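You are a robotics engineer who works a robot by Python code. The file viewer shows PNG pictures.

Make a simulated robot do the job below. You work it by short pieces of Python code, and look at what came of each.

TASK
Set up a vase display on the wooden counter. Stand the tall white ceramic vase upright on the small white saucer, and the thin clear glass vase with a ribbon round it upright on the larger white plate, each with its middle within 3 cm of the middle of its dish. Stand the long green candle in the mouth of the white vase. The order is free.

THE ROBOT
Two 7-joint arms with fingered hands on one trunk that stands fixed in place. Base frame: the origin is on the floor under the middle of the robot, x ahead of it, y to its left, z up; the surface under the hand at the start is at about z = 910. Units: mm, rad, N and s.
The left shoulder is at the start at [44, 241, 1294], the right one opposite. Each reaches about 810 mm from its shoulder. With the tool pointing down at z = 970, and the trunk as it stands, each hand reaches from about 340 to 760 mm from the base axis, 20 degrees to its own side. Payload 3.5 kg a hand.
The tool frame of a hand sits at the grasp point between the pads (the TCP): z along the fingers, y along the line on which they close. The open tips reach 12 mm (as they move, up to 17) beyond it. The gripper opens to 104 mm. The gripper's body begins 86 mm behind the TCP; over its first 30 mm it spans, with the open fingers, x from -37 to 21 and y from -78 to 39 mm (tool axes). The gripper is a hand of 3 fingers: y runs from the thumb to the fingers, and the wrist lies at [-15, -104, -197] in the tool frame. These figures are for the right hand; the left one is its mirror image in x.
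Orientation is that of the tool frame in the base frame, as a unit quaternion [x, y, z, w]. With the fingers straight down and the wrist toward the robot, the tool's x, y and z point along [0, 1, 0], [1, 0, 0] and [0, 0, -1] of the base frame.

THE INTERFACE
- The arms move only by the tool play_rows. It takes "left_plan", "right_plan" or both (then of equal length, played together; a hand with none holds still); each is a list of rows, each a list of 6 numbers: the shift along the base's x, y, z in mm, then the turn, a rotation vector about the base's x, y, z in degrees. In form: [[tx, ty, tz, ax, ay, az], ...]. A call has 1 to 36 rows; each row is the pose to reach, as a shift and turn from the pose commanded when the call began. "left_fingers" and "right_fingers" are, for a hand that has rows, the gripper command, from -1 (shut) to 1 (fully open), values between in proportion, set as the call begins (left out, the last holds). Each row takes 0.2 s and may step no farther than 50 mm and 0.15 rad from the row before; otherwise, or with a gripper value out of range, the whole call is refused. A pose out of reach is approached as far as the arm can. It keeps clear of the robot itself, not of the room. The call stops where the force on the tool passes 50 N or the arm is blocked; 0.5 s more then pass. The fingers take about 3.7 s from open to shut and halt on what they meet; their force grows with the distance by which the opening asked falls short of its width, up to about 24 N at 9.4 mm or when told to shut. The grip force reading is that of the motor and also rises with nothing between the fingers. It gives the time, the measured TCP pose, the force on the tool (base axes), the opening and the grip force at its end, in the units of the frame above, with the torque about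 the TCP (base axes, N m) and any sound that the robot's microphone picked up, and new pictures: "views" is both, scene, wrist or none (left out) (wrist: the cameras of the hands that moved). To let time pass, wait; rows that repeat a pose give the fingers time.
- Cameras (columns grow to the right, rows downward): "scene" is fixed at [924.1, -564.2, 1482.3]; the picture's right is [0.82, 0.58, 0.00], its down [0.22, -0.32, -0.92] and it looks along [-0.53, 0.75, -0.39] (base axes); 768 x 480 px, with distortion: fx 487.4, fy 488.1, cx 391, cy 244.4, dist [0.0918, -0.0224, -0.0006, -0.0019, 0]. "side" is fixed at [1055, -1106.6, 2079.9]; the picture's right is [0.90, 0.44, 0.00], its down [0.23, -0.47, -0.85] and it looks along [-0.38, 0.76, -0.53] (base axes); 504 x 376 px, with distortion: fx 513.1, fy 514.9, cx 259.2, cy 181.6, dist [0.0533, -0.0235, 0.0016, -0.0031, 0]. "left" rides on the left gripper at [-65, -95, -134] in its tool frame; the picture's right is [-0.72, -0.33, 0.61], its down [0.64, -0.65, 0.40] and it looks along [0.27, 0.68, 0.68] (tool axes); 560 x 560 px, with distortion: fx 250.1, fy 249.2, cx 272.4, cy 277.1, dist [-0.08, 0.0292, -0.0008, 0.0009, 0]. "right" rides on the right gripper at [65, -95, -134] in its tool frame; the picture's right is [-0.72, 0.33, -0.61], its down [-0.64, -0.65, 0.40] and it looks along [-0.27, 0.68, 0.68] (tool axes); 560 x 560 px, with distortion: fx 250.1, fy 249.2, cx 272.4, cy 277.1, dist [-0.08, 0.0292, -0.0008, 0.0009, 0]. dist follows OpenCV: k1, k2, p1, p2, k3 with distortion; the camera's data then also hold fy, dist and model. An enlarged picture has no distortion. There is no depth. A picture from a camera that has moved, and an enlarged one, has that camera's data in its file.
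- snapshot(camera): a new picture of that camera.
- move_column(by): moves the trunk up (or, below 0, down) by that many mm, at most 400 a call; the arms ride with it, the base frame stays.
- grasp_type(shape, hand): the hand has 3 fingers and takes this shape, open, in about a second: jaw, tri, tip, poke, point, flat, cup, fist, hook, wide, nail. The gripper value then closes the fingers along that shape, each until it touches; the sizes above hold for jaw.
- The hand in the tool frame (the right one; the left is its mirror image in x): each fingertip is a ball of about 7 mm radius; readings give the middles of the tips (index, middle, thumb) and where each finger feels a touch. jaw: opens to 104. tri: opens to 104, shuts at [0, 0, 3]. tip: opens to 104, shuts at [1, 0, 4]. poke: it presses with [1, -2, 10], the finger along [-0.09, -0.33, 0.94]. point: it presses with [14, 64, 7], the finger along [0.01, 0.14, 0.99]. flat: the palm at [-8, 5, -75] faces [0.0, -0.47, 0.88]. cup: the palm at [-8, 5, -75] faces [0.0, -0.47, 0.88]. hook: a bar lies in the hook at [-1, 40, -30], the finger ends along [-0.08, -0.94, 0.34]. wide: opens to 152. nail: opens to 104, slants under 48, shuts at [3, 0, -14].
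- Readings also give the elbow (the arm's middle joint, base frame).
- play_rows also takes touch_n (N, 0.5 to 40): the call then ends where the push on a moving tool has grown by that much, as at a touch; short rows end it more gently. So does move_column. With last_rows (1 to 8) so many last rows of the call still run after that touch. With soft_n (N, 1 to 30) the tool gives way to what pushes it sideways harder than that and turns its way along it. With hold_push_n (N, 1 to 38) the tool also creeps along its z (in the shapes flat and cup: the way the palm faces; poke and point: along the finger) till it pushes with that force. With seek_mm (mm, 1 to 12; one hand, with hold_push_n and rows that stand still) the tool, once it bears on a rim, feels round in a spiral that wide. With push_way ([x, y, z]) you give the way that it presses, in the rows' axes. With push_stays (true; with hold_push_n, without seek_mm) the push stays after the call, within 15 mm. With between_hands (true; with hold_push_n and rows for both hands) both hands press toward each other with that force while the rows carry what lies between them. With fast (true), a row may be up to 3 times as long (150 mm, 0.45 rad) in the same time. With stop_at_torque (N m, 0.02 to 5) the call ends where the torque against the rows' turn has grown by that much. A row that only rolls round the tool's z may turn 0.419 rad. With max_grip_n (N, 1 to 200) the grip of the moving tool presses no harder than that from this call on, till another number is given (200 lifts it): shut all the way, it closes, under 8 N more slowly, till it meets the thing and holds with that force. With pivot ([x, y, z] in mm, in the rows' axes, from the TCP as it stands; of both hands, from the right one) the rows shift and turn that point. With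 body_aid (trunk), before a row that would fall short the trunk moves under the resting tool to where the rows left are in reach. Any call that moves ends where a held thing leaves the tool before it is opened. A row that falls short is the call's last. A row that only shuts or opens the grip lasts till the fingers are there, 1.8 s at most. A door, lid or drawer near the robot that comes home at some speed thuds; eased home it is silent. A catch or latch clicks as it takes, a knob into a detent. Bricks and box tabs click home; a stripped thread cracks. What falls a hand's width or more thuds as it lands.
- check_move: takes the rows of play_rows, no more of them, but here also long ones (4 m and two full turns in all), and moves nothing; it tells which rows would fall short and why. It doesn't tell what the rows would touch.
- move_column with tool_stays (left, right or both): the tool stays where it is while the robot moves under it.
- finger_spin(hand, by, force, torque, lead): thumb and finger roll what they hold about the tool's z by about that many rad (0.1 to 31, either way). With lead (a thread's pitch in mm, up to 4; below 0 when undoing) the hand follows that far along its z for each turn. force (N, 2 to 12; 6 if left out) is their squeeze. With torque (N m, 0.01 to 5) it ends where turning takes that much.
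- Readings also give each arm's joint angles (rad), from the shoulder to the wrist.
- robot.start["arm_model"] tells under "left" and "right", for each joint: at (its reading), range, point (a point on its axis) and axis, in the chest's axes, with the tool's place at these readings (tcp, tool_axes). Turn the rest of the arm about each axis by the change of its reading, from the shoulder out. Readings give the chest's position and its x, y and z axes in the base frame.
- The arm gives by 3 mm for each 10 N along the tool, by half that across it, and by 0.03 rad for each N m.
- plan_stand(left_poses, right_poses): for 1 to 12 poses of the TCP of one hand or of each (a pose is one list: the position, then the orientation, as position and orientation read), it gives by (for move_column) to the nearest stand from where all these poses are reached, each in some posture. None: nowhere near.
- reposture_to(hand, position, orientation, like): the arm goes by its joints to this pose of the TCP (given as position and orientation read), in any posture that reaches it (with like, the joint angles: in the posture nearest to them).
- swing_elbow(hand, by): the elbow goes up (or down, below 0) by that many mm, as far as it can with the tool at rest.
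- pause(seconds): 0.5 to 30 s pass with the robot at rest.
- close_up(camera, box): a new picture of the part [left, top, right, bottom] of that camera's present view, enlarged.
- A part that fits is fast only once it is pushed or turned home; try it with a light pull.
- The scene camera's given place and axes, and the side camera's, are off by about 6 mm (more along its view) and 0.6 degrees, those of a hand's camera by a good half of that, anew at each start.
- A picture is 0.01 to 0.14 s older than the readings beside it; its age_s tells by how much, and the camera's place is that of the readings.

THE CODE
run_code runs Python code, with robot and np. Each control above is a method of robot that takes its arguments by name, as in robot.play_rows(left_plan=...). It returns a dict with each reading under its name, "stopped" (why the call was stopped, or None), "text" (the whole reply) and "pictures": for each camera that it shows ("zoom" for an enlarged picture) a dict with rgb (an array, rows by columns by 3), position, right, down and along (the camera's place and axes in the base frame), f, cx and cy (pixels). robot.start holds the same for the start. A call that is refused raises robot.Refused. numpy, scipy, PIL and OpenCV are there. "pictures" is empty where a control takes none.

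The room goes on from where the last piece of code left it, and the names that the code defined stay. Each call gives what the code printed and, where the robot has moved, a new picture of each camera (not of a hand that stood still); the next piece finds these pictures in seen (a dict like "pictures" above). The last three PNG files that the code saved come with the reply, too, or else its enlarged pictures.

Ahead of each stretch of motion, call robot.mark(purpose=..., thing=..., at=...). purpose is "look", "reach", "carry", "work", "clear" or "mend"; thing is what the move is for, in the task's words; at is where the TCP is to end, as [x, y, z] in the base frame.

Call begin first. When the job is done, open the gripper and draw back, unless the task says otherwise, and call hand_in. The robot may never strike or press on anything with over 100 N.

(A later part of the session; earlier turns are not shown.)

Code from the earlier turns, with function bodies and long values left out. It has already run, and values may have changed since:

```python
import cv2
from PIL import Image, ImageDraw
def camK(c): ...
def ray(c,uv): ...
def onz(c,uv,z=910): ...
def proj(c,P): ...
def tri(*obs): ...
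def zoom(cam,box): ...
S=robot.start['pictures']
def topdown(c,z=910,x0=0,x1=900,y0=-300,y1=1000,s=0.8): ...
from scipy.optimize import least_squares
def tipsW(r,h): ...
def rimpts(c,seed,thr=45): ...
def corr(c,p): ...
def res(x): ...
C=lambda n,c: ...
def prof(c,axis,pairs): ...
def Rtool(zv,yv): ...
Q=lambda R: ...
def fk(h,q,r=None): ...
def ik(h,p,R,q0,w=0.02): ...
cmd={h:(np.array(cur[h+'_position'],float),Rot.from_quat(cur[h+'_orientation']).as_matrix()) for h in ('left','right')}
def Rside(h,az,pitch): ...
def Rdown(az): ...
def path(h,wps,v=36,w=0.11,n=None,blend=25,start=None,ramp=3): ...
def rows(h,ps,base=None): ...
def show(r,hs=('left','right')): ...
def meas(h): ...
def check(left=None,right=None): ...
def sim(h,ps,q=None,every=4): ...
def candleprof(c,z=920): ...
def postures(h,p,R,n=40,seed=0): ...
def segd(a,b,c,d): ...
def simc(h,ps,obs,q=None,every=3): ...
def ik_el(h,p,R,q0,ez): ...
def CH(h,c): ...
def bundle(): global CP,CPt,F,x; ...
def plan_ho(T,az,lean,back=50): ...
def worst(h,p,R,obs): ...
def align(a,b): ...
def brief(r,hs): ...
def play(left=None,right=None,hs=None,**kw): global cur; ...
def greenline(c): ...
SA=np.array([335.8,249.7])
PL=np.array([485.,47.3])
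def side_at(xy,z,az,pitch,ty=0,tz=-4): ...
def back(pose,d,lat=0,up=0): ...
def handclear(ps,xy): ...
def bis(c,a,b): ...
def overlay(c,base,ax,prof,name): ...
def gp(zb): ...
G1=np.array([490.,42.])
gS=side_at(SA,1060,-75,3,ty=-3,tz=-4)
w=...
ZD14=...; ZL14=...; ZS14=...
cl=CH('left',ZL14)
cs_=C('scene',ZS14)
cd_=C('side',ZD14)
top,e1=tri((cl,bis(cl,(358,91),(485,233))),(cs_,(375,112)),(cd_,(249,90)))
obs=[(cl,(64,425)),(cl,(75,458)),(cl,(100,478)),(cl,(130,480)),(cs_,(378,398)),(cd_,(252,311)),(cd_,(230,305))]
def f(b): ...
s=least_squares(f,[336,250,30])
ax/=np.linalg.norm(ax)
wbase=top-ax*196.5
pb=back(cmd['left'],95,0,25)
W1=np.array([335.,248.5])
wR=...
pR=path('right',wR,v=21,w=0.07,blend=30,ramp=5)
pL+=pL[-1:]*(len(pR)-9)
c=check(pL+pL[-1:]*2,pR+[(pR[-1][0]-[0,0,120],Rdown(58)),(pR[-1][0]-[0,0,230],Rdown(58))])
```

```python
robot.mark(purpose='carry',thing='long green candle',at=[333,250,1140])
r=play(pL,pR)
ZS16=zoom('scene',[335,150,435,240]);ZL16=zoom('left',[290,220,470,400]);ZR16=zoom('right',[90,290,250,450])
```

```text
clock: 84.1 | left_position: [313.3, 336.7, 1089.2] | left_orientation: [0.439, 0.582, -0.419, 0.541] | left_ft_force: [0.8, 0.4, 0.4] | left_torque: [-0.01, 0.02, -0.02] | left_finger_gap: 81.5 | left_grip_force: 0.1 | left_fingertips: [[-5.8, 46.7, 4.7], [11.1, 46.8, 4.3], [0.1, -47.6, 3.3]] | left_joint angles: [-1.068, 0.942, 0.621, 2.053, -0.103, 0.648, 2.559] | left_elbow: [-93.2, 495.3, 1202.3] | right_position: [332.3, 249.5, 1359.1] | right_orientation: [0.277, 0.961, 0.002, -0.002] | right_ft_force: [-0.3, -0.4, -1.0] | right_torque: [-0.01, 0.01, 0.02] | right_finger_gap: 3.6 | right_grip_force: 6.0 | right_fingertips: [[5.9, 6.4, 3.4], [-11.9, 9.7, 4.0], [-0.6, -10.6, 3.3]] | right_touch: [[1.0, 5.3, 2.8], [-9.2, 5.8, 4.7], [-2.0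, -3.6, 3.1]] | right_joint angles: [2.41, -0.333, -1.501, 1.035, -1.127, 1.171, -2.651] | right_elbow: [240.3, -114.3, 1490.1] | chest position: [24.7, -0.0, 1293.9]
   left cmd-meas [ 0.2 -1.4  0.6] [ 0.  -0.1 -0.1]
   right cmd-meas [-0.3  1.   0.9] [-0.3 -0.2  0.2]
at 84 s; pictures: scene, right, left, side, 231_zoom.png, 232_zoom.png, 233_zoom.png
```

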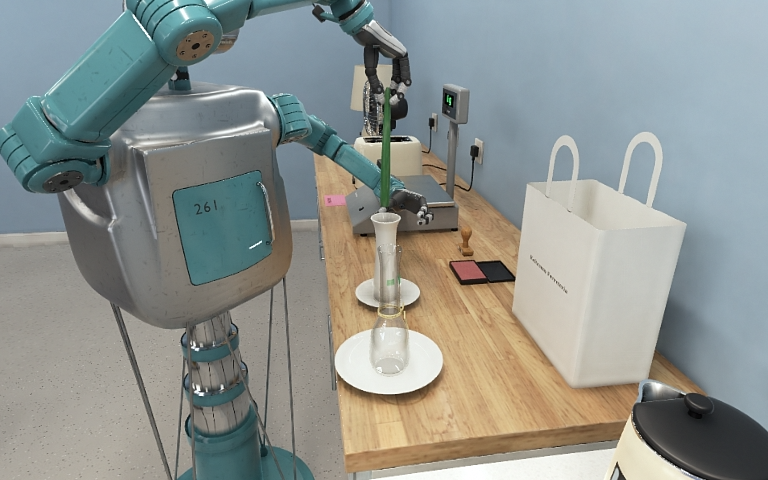

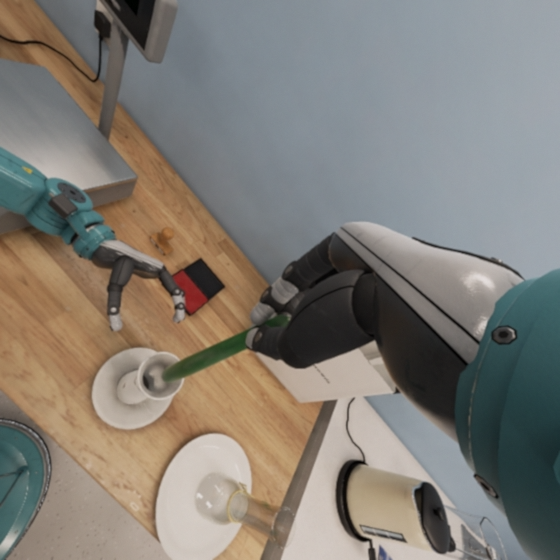

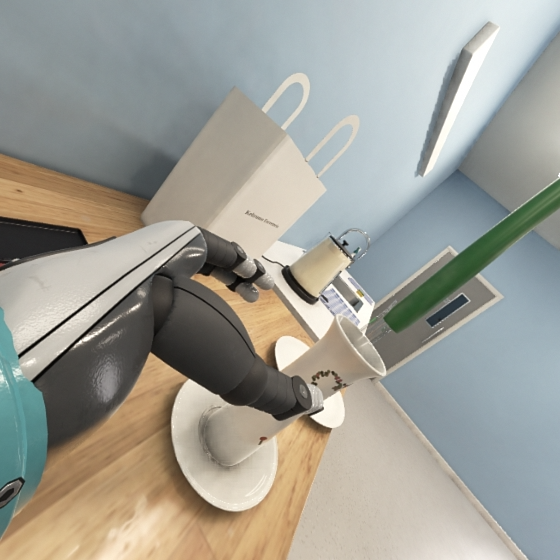

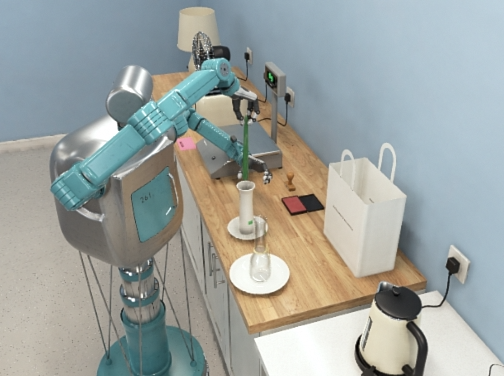

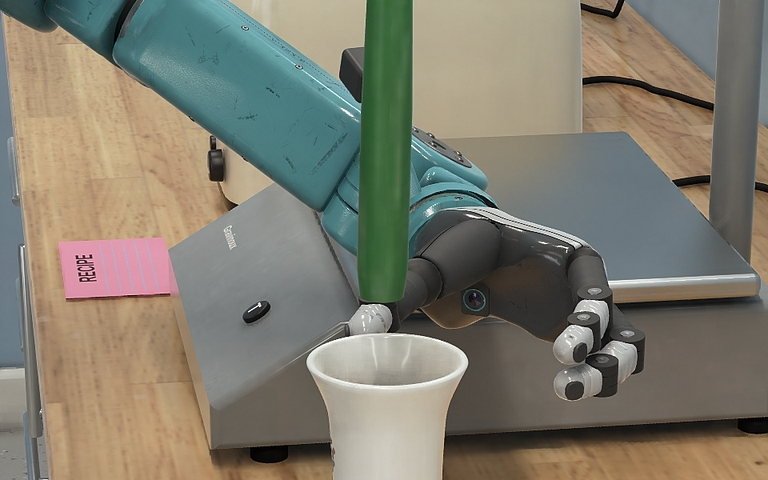

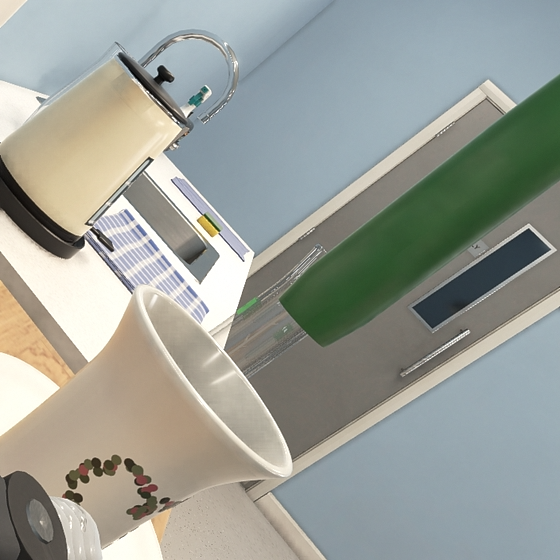

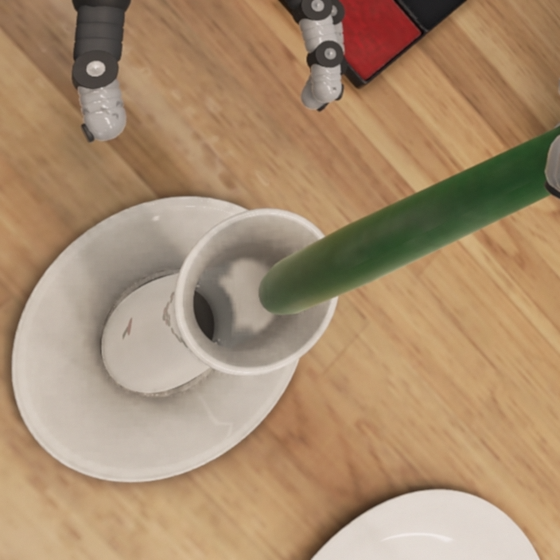

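```python
cl=CH('left',ZL16);cs_=C('scene',ZS16);cr=CH('right',ZR16)
vt,e1=tri((cl,bis(cl,(137,287),(289,475))),(cs_,(387,361)),(cr,(256,291)))
cbot,e2=tri((cl,(301,324)),(cs_,(381,296)),(cr,(281,289)))
pr,Rrm=meas('right');cg=pr+Rrm@[-4.2,0.8,3.5];cax=(cg-cbot)/np.linalg.norm(cg-cbot)
print(vt,e1,cbot,e2,cg,np.degrees(cax[:2]),np.linalg.norm(cg-cbot))
for uv in [(212,315),(214,335),(200,294)]:
    print([(z,round(np.linalg.norm(onz(cr,uv,z)[:2]-vt[:2]),1)) for z in (1050,1030,1020,1010,1000,990,980)])
```

```text
[ 330.9  248.1 1113. ] [2.1, 1.3, 3.1] [ 331.2  244.2 1142.6] [1.5, 1.4, 1.8] [ 336.3  248.  1355.6] [1.4 1. ] 213.0921264353798
[(1050, np.float64(6.1)), (1030, np.float64(2.2)), (1020, np.float64(2.5)), (1010, np.float64(4.5)), (1000, np.float64(6.8)), (990, np.float64(9.1)), (980, np.float64(11.5))]
[(1050, np.float64(13.0)), (1030, np.float64(11.4)), (1020, np.float64(11.3)), (1010, np.float64(11.7)), (1000, np.float64(12.5)), (990, np.float64(13.8)), (980, np.float64(15.3))]
[(1050, np.float64(12.0)), (1030, np.float64(10.1)), (1020, np.float64(9.9)), (1010, np.float64(10.2)), (1000, np.float64(11.1)), (990, np.float64(12.4)), (980, np.float64(14.0))]
at 84 s; pictures: none, as the robot has not moved
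```

```python
sh=np.array([2.,0.4,0]);vt2=vt+sh;cb2=cbot+sh
cax=(cg-cb2)/np.linalg.norm(cg-cb2);A=align(cax,[0,0,1.]);Rn=A@Rrm;offs=A@(pr-cb2)
def cp(zb): return np.r_[vt2[:2],zb]+offs,Rn
print(cp(920)[0])
p1=path('right',[cp(1118),cp(1070)],v=16,ramp=2,blend=6)
p2=[cp(z) for z in list(np.arange(1065,934,-5.))+list(np.arange(932,910,-3.))]
c=check(None,p1+[cp(1000),cp(912)]);print(len(p2))
if 'every row is in reach' in c['text']:
    r=play(right=p1)
    if not r['stopped']: r=play(right=p2,touch_n=1.6)
    ZS17=zoom('scene',[335,160,435,250]);ZL17=zoom('left',[290,220,470,400]);ZR17=zoom('right',[150,250,330,430])
```

```text
[ 328.9  250.  1136.5]
every row is in reach
right fingertips at the last pose, as now bent (base frame): [[328.0, 258.0, 1125.0], [345.0, 251.0, 1124.0], [325.0, 240.0, 1124.0]]
35
clock: 85.8 | right_position: [329.0, 248.0, 1287.4] | right_orientation: [0.277, 0.961, 0.012, 0.001] | right_ft_force: [0.3, 0.8, -0.2] | right_torque: [0.0, -0.01, 0.03] | right_finger_gap: 3.6 | right_grip_force: 6.1 | right_fingertips: [[5.9, 6.4, 3.4], [-11.9, 9.7, 4.0], [-0.6, -10.6, 3.3]] | right_touch: [[0.4, 4.4, 3.2], [-9.1, 7.0, 4.1], [-2.3, -4.2, 3.2]] | right_joint angles: [2.34, -0.272, -1.611, 1.321, -1.26, 0.969, -2.452] | right_elbow: [260.5, -133.0, 1474.3] | chest position: [24.6, -0.0, 1293.9]
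   right cmd-meas [-0.1  2.  -0.9] [-0.1 -0.2  0. ]
clock: 92.7 | right_position: [329.0, 247.7, 1141.0] | right_orientation: [0.277, 0.961, 0.012, 0.001] | right_ft_force: [0.5, -0.7, -0.2] | right_torque: [-0.01, 0.01, -0.03] | right_finger_gap: 5.1 | right_grip_force: 6.2 | right_fingertips: [[5.9, 6.4, 3.4], [-11.9, 9.7, 4.0], [0.5, -10.1, 2.8]] | right_touch: [[0.7, 5.1, 2.3], [-9.2, 5.9, 4.4], [-1.9, -4.1, 2.9]] | right_joint angles: [1.881, -0.279, -1.628, 1.531, -1.866, 1.012, -2.176] | right_elbow: [317.6, -128.4, 1359.8] | chest position: [24.5, -0.2, 1294.5] | stopped in row 32 (right hand): the force on the tool changed by as much as was asked; the commanded pose now lies on the row's line, as far along as the tool got
   right cmd-meas [0. 0. 0.] [0. 0. 0.]
at 93 s; pictures: scene, right, side, 238_zoom.png, 239_zoom.png, 240_zoom.png
```

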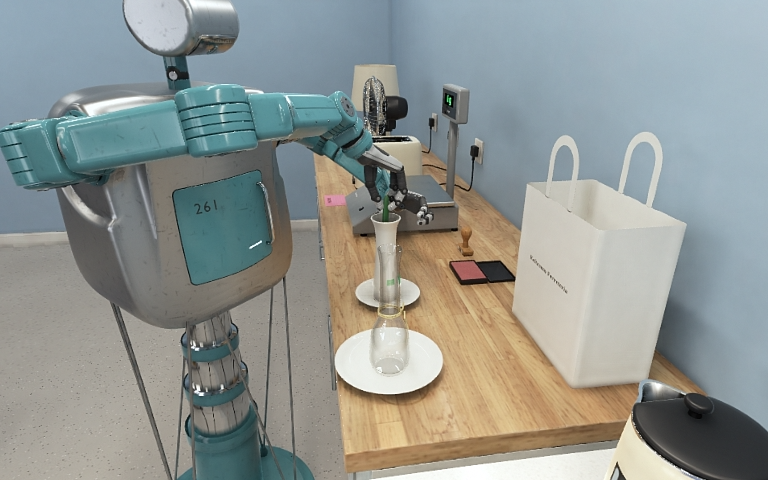

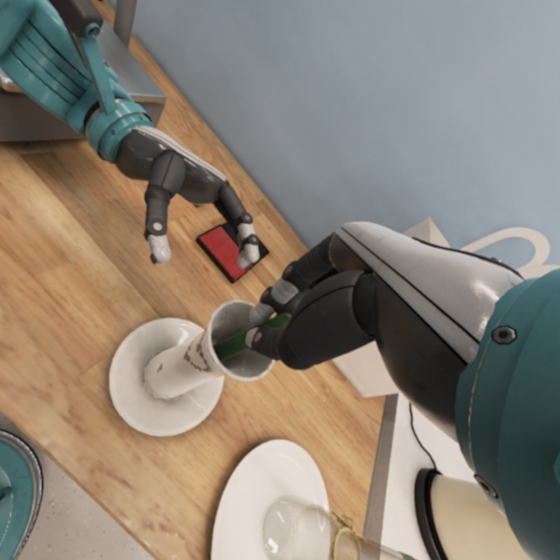

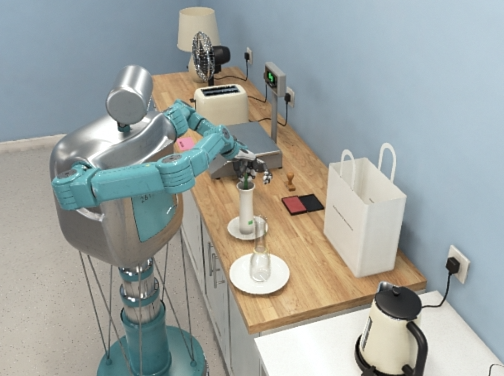

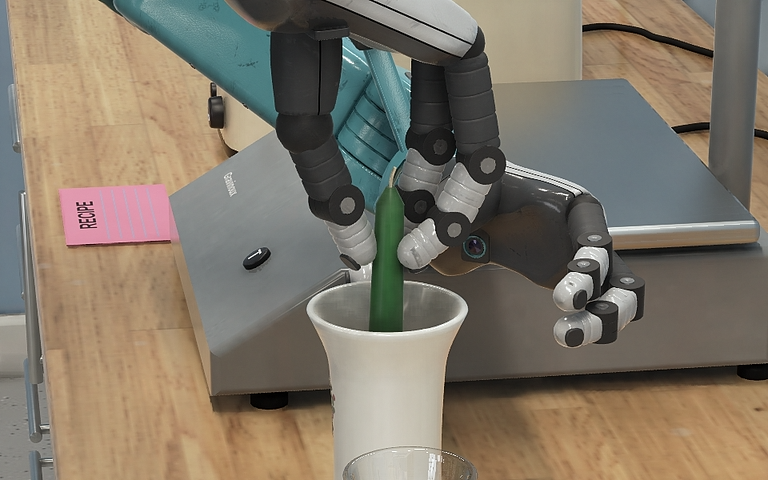

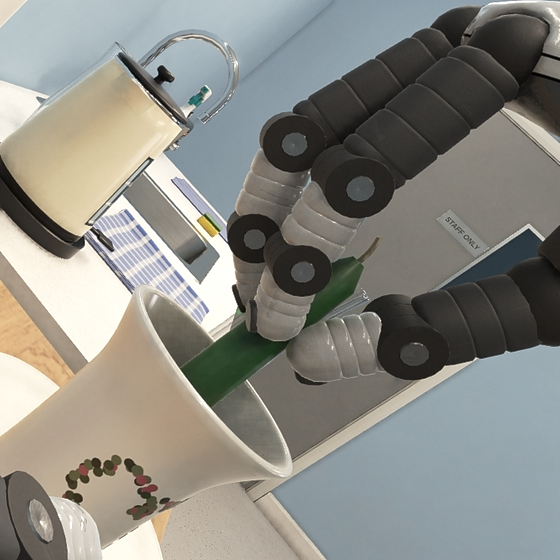

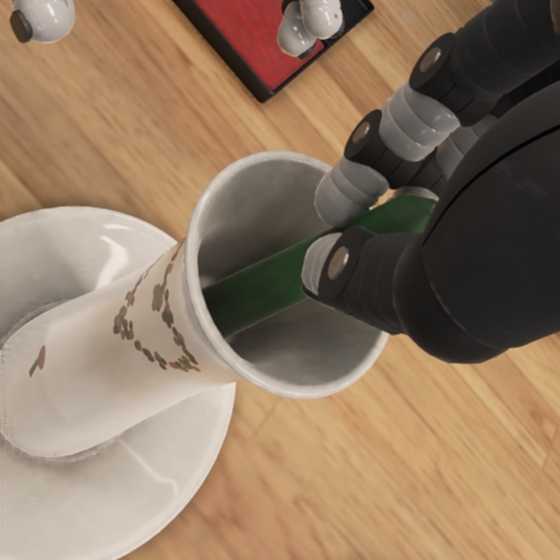

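```python
p0,R0_=cmd['right']
pR=[cmd['right']]+path('right',[(p0+[0,0,85],R0_),(np.array([335.,150,1310]),Rdown(45))],v=26,blend=18)
pL=[cmd['left']]+path('left',[(cmd['left'][0]+[15,65,50],cmd['left'][1])],n=len(pR)-1)
c=check(pL,pR)
robot.mark(purpose='clear',thing='long green candle',at=pR[-1][0].round().tolist())
r=play(right=[cmd['right']],right_fingers=0.1)
if 'every row is in reach' in c['text'] and not r['stopped']:
    r=play(pL[1:],pR[1:],right_fingers=0.6)
ZS18=zoom('scene',[310,175,470,405]);ZD18=zoom('side',[205,160,305,300]);ZR18=zoom('right',[20,220,320,520])
```

```text
every row is in reach
left fingertips at the last pose, as now bent (base frame): [[375.0, 409.0, 1145.0], [375.0, 410.0, 1128.0], [283.0, 386.0, 1140.0]]
right fingertips at the last pose, as now bent (base frame): [[336.0, 160.0, 1307.0], [351.0, 150.0, 1306.0], [328.0, 144.0, 1307.0]]
clock: 94.5 | right_position: [329.0, 247.8, 1140.8] | right_orientation: [0.277, 0.961, 0.011, 0.001] | right_ft_force: [0.6, -0.2, 0.6] | right_mean force: [-0.12, 0.13, 0.54] | right_torque: [-0.02, -0.04, 0.03] | right_finger_gap: 56.1 | right_grip_force: 0.1 | right_fingertips: [[6.9, 35.4, 4.3], [-12.0, 34.5, 4.3], [-0.6, -35.9, 2.7]] | right_joint angles: [1.881, -0.279, -1.628, 1.531, -1.866, 1.012, -2.176] | right_elbow: [317.6, -128.4, 1359.8] | chest position: [24.5, -0.1, 1294.5]
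   right cmd-meas [ 0.  -0.1  0.2] [ 0.1 -0.   0. ]
clock: 97.5 | left_position: [328.9, 400.2, 1139.5] | left_orientation: [0.439, 0.582, -0.419, 0.541] | left_ft_force: [-0.1, -0.7, 0.0] | left_torque: [-0.01, -0.01, -0.03] | left_finger_gap: 81.5 | left_grip_force: 0.0 | left_fingertips: [[-5.8, 46.7, 4.7], [11.1, 46.8, 4.3], [0.1, -47.6, 3.3]] | left_joint angles: [-1.124, 0.993, 0.871, 1.908, -0.134, 0.798, 2.784] | left_elbow: [-85.6, 506.0, 1222.5] | right_position: [335.0, 151.5, 1310.6] | right_orientation: [0.385, 0.923, 0.005, 0.0] | right_ft_force: [-0.2, 0.2, 0.4] | right_torque: [-0.04, -0.05, 0.02] | right_finger_gap: 81.9 | right_grip_force: 0.1 | right_fingertips: [[5.5, 48.4, 3.9], [-11.0, 48.9, 3.8], [-0.6, -48.6, 3.3]] | right_joint angles: [2.323, 0.005, -1.501, 1.648, -1.414, 1.183, -2.145] | right_elbow: [276.1, -213.9, 1485.0] | chest position: [24.5, -0.3, 1294.4]
   left cmd-meas [-0.4  0.1  0.3] [ 0.  -0.1 -0.1]
   right cmd-meas [ 0.  -1.5 -0.6] [-0.5  0.2  0.3]
at 97 s; pictures: scene, right, left, side, 245_zoom.png, 246_zoom.png, 247_zoom.png
```

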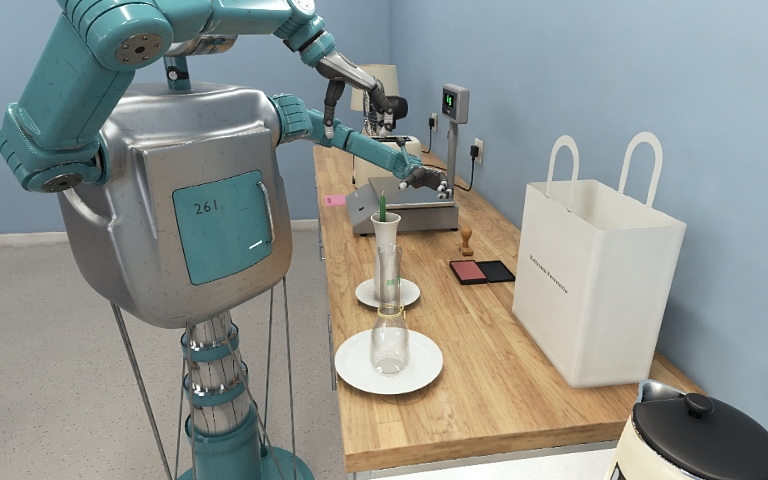

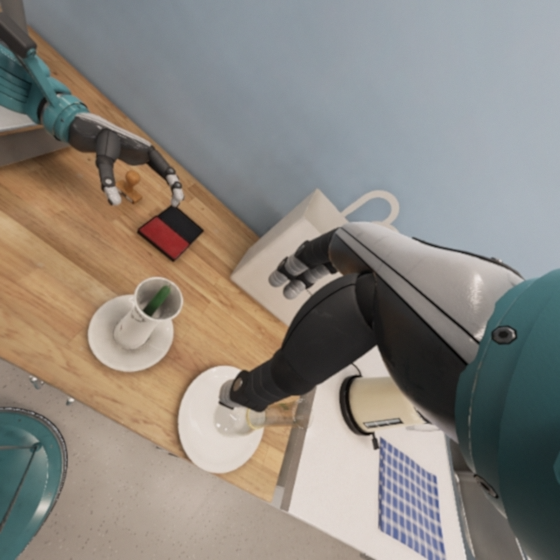

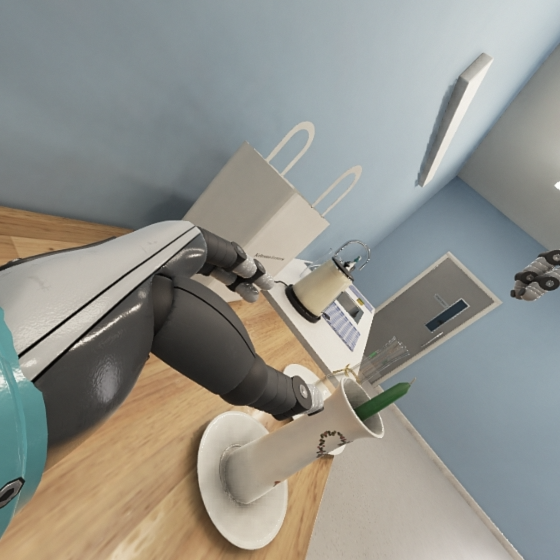

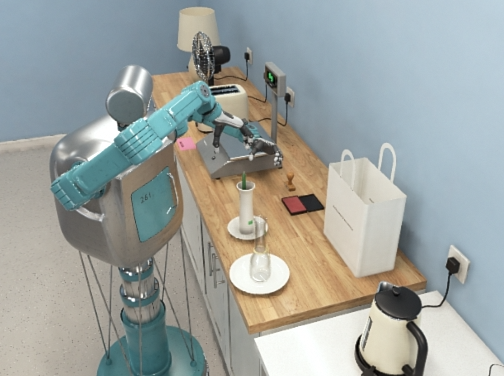

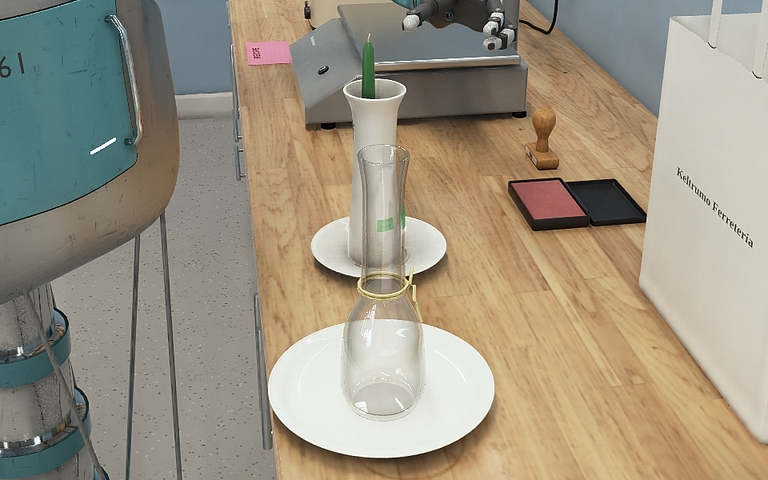

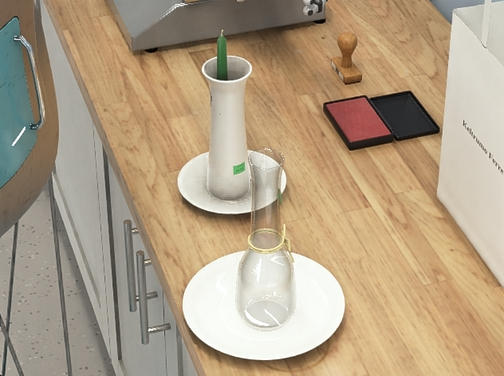

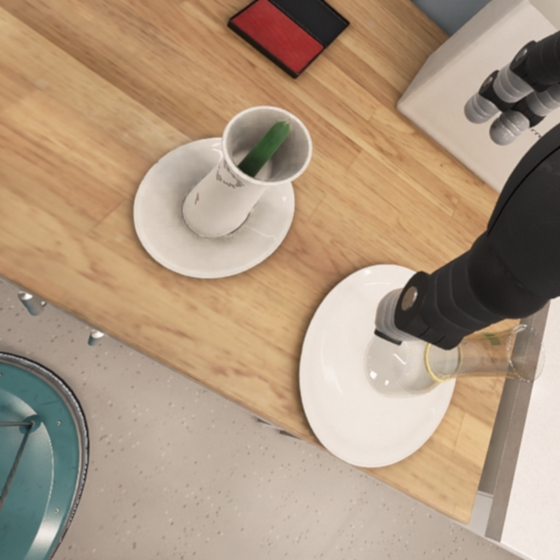

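```python
cs_=C('scene',ZS18);cd_=C('side',ZD18);cr=CH('right',ZR18)
wt3,e=tri((cs_,(375,89)),(cd_,(226,68)),(cr,(267,145)));print('white top',wt3,e,'off',np.linalg.norm(wt3[:2]-SA))
gr3,e=tri((cs_,(383,285)),(cd_,(266,240)),(cr,(443,360)));print('glass ribbon',gr3,e,'off',np.linalg.norm(gr3[:2]-PL))
gt3,e=tri((cs_,(384,154)),(cd_,(265,158)),(cr,(527,352)));print('glass top',gt3,e)
ct,e=tri((cs_,(368,42)),(cd_,(222,36)),(cr,(286,125)));print('candle tip',ct,e)
now=robot.snapshot(camera='scene')['pictures']['scene']['rgb']
d=np.abs(cv2.GaussianBlur(np.asarray(now),(3,3),0).astype(int)-cv2.GaussianBlur(np.asarray(S['scene']['rgb']),(3,3),0)).max(-1)
Image.fromarray(np.clip(d*4,0,255).astype(np.uint8)).save('diff.png')
```

```text
white top [ 330.8  248.6 1112.4] [1.8, 0.8, 2.5] off 5.1551408747099075
glass ribbon [ 490.3   39.1 1035. ] [1.9, 2.4, 4.2] off 9.7161252555531
glass top [ 490.4   40.9 1154. ] [1.7, 0.7, 2.0]
candle tip [ 327.7  243.3 1163.9] [0.9, 1.3, 1.8]
at 97 s; pictures: diff.png
```

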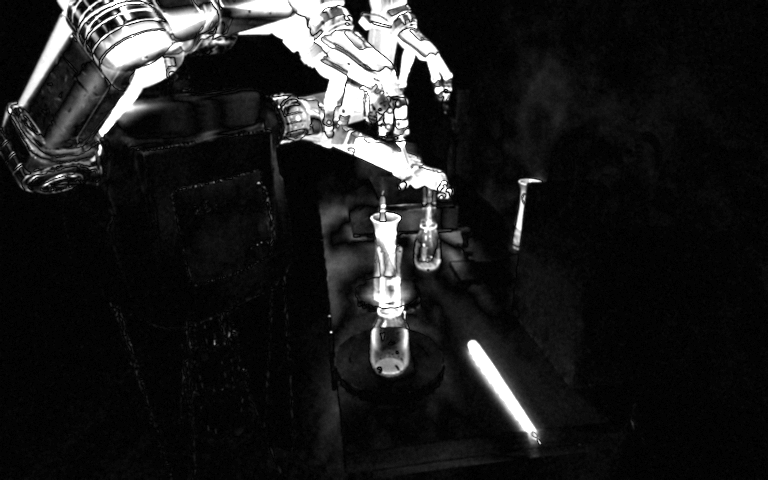

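Request:
hand_in()

```text
Handed in.
```

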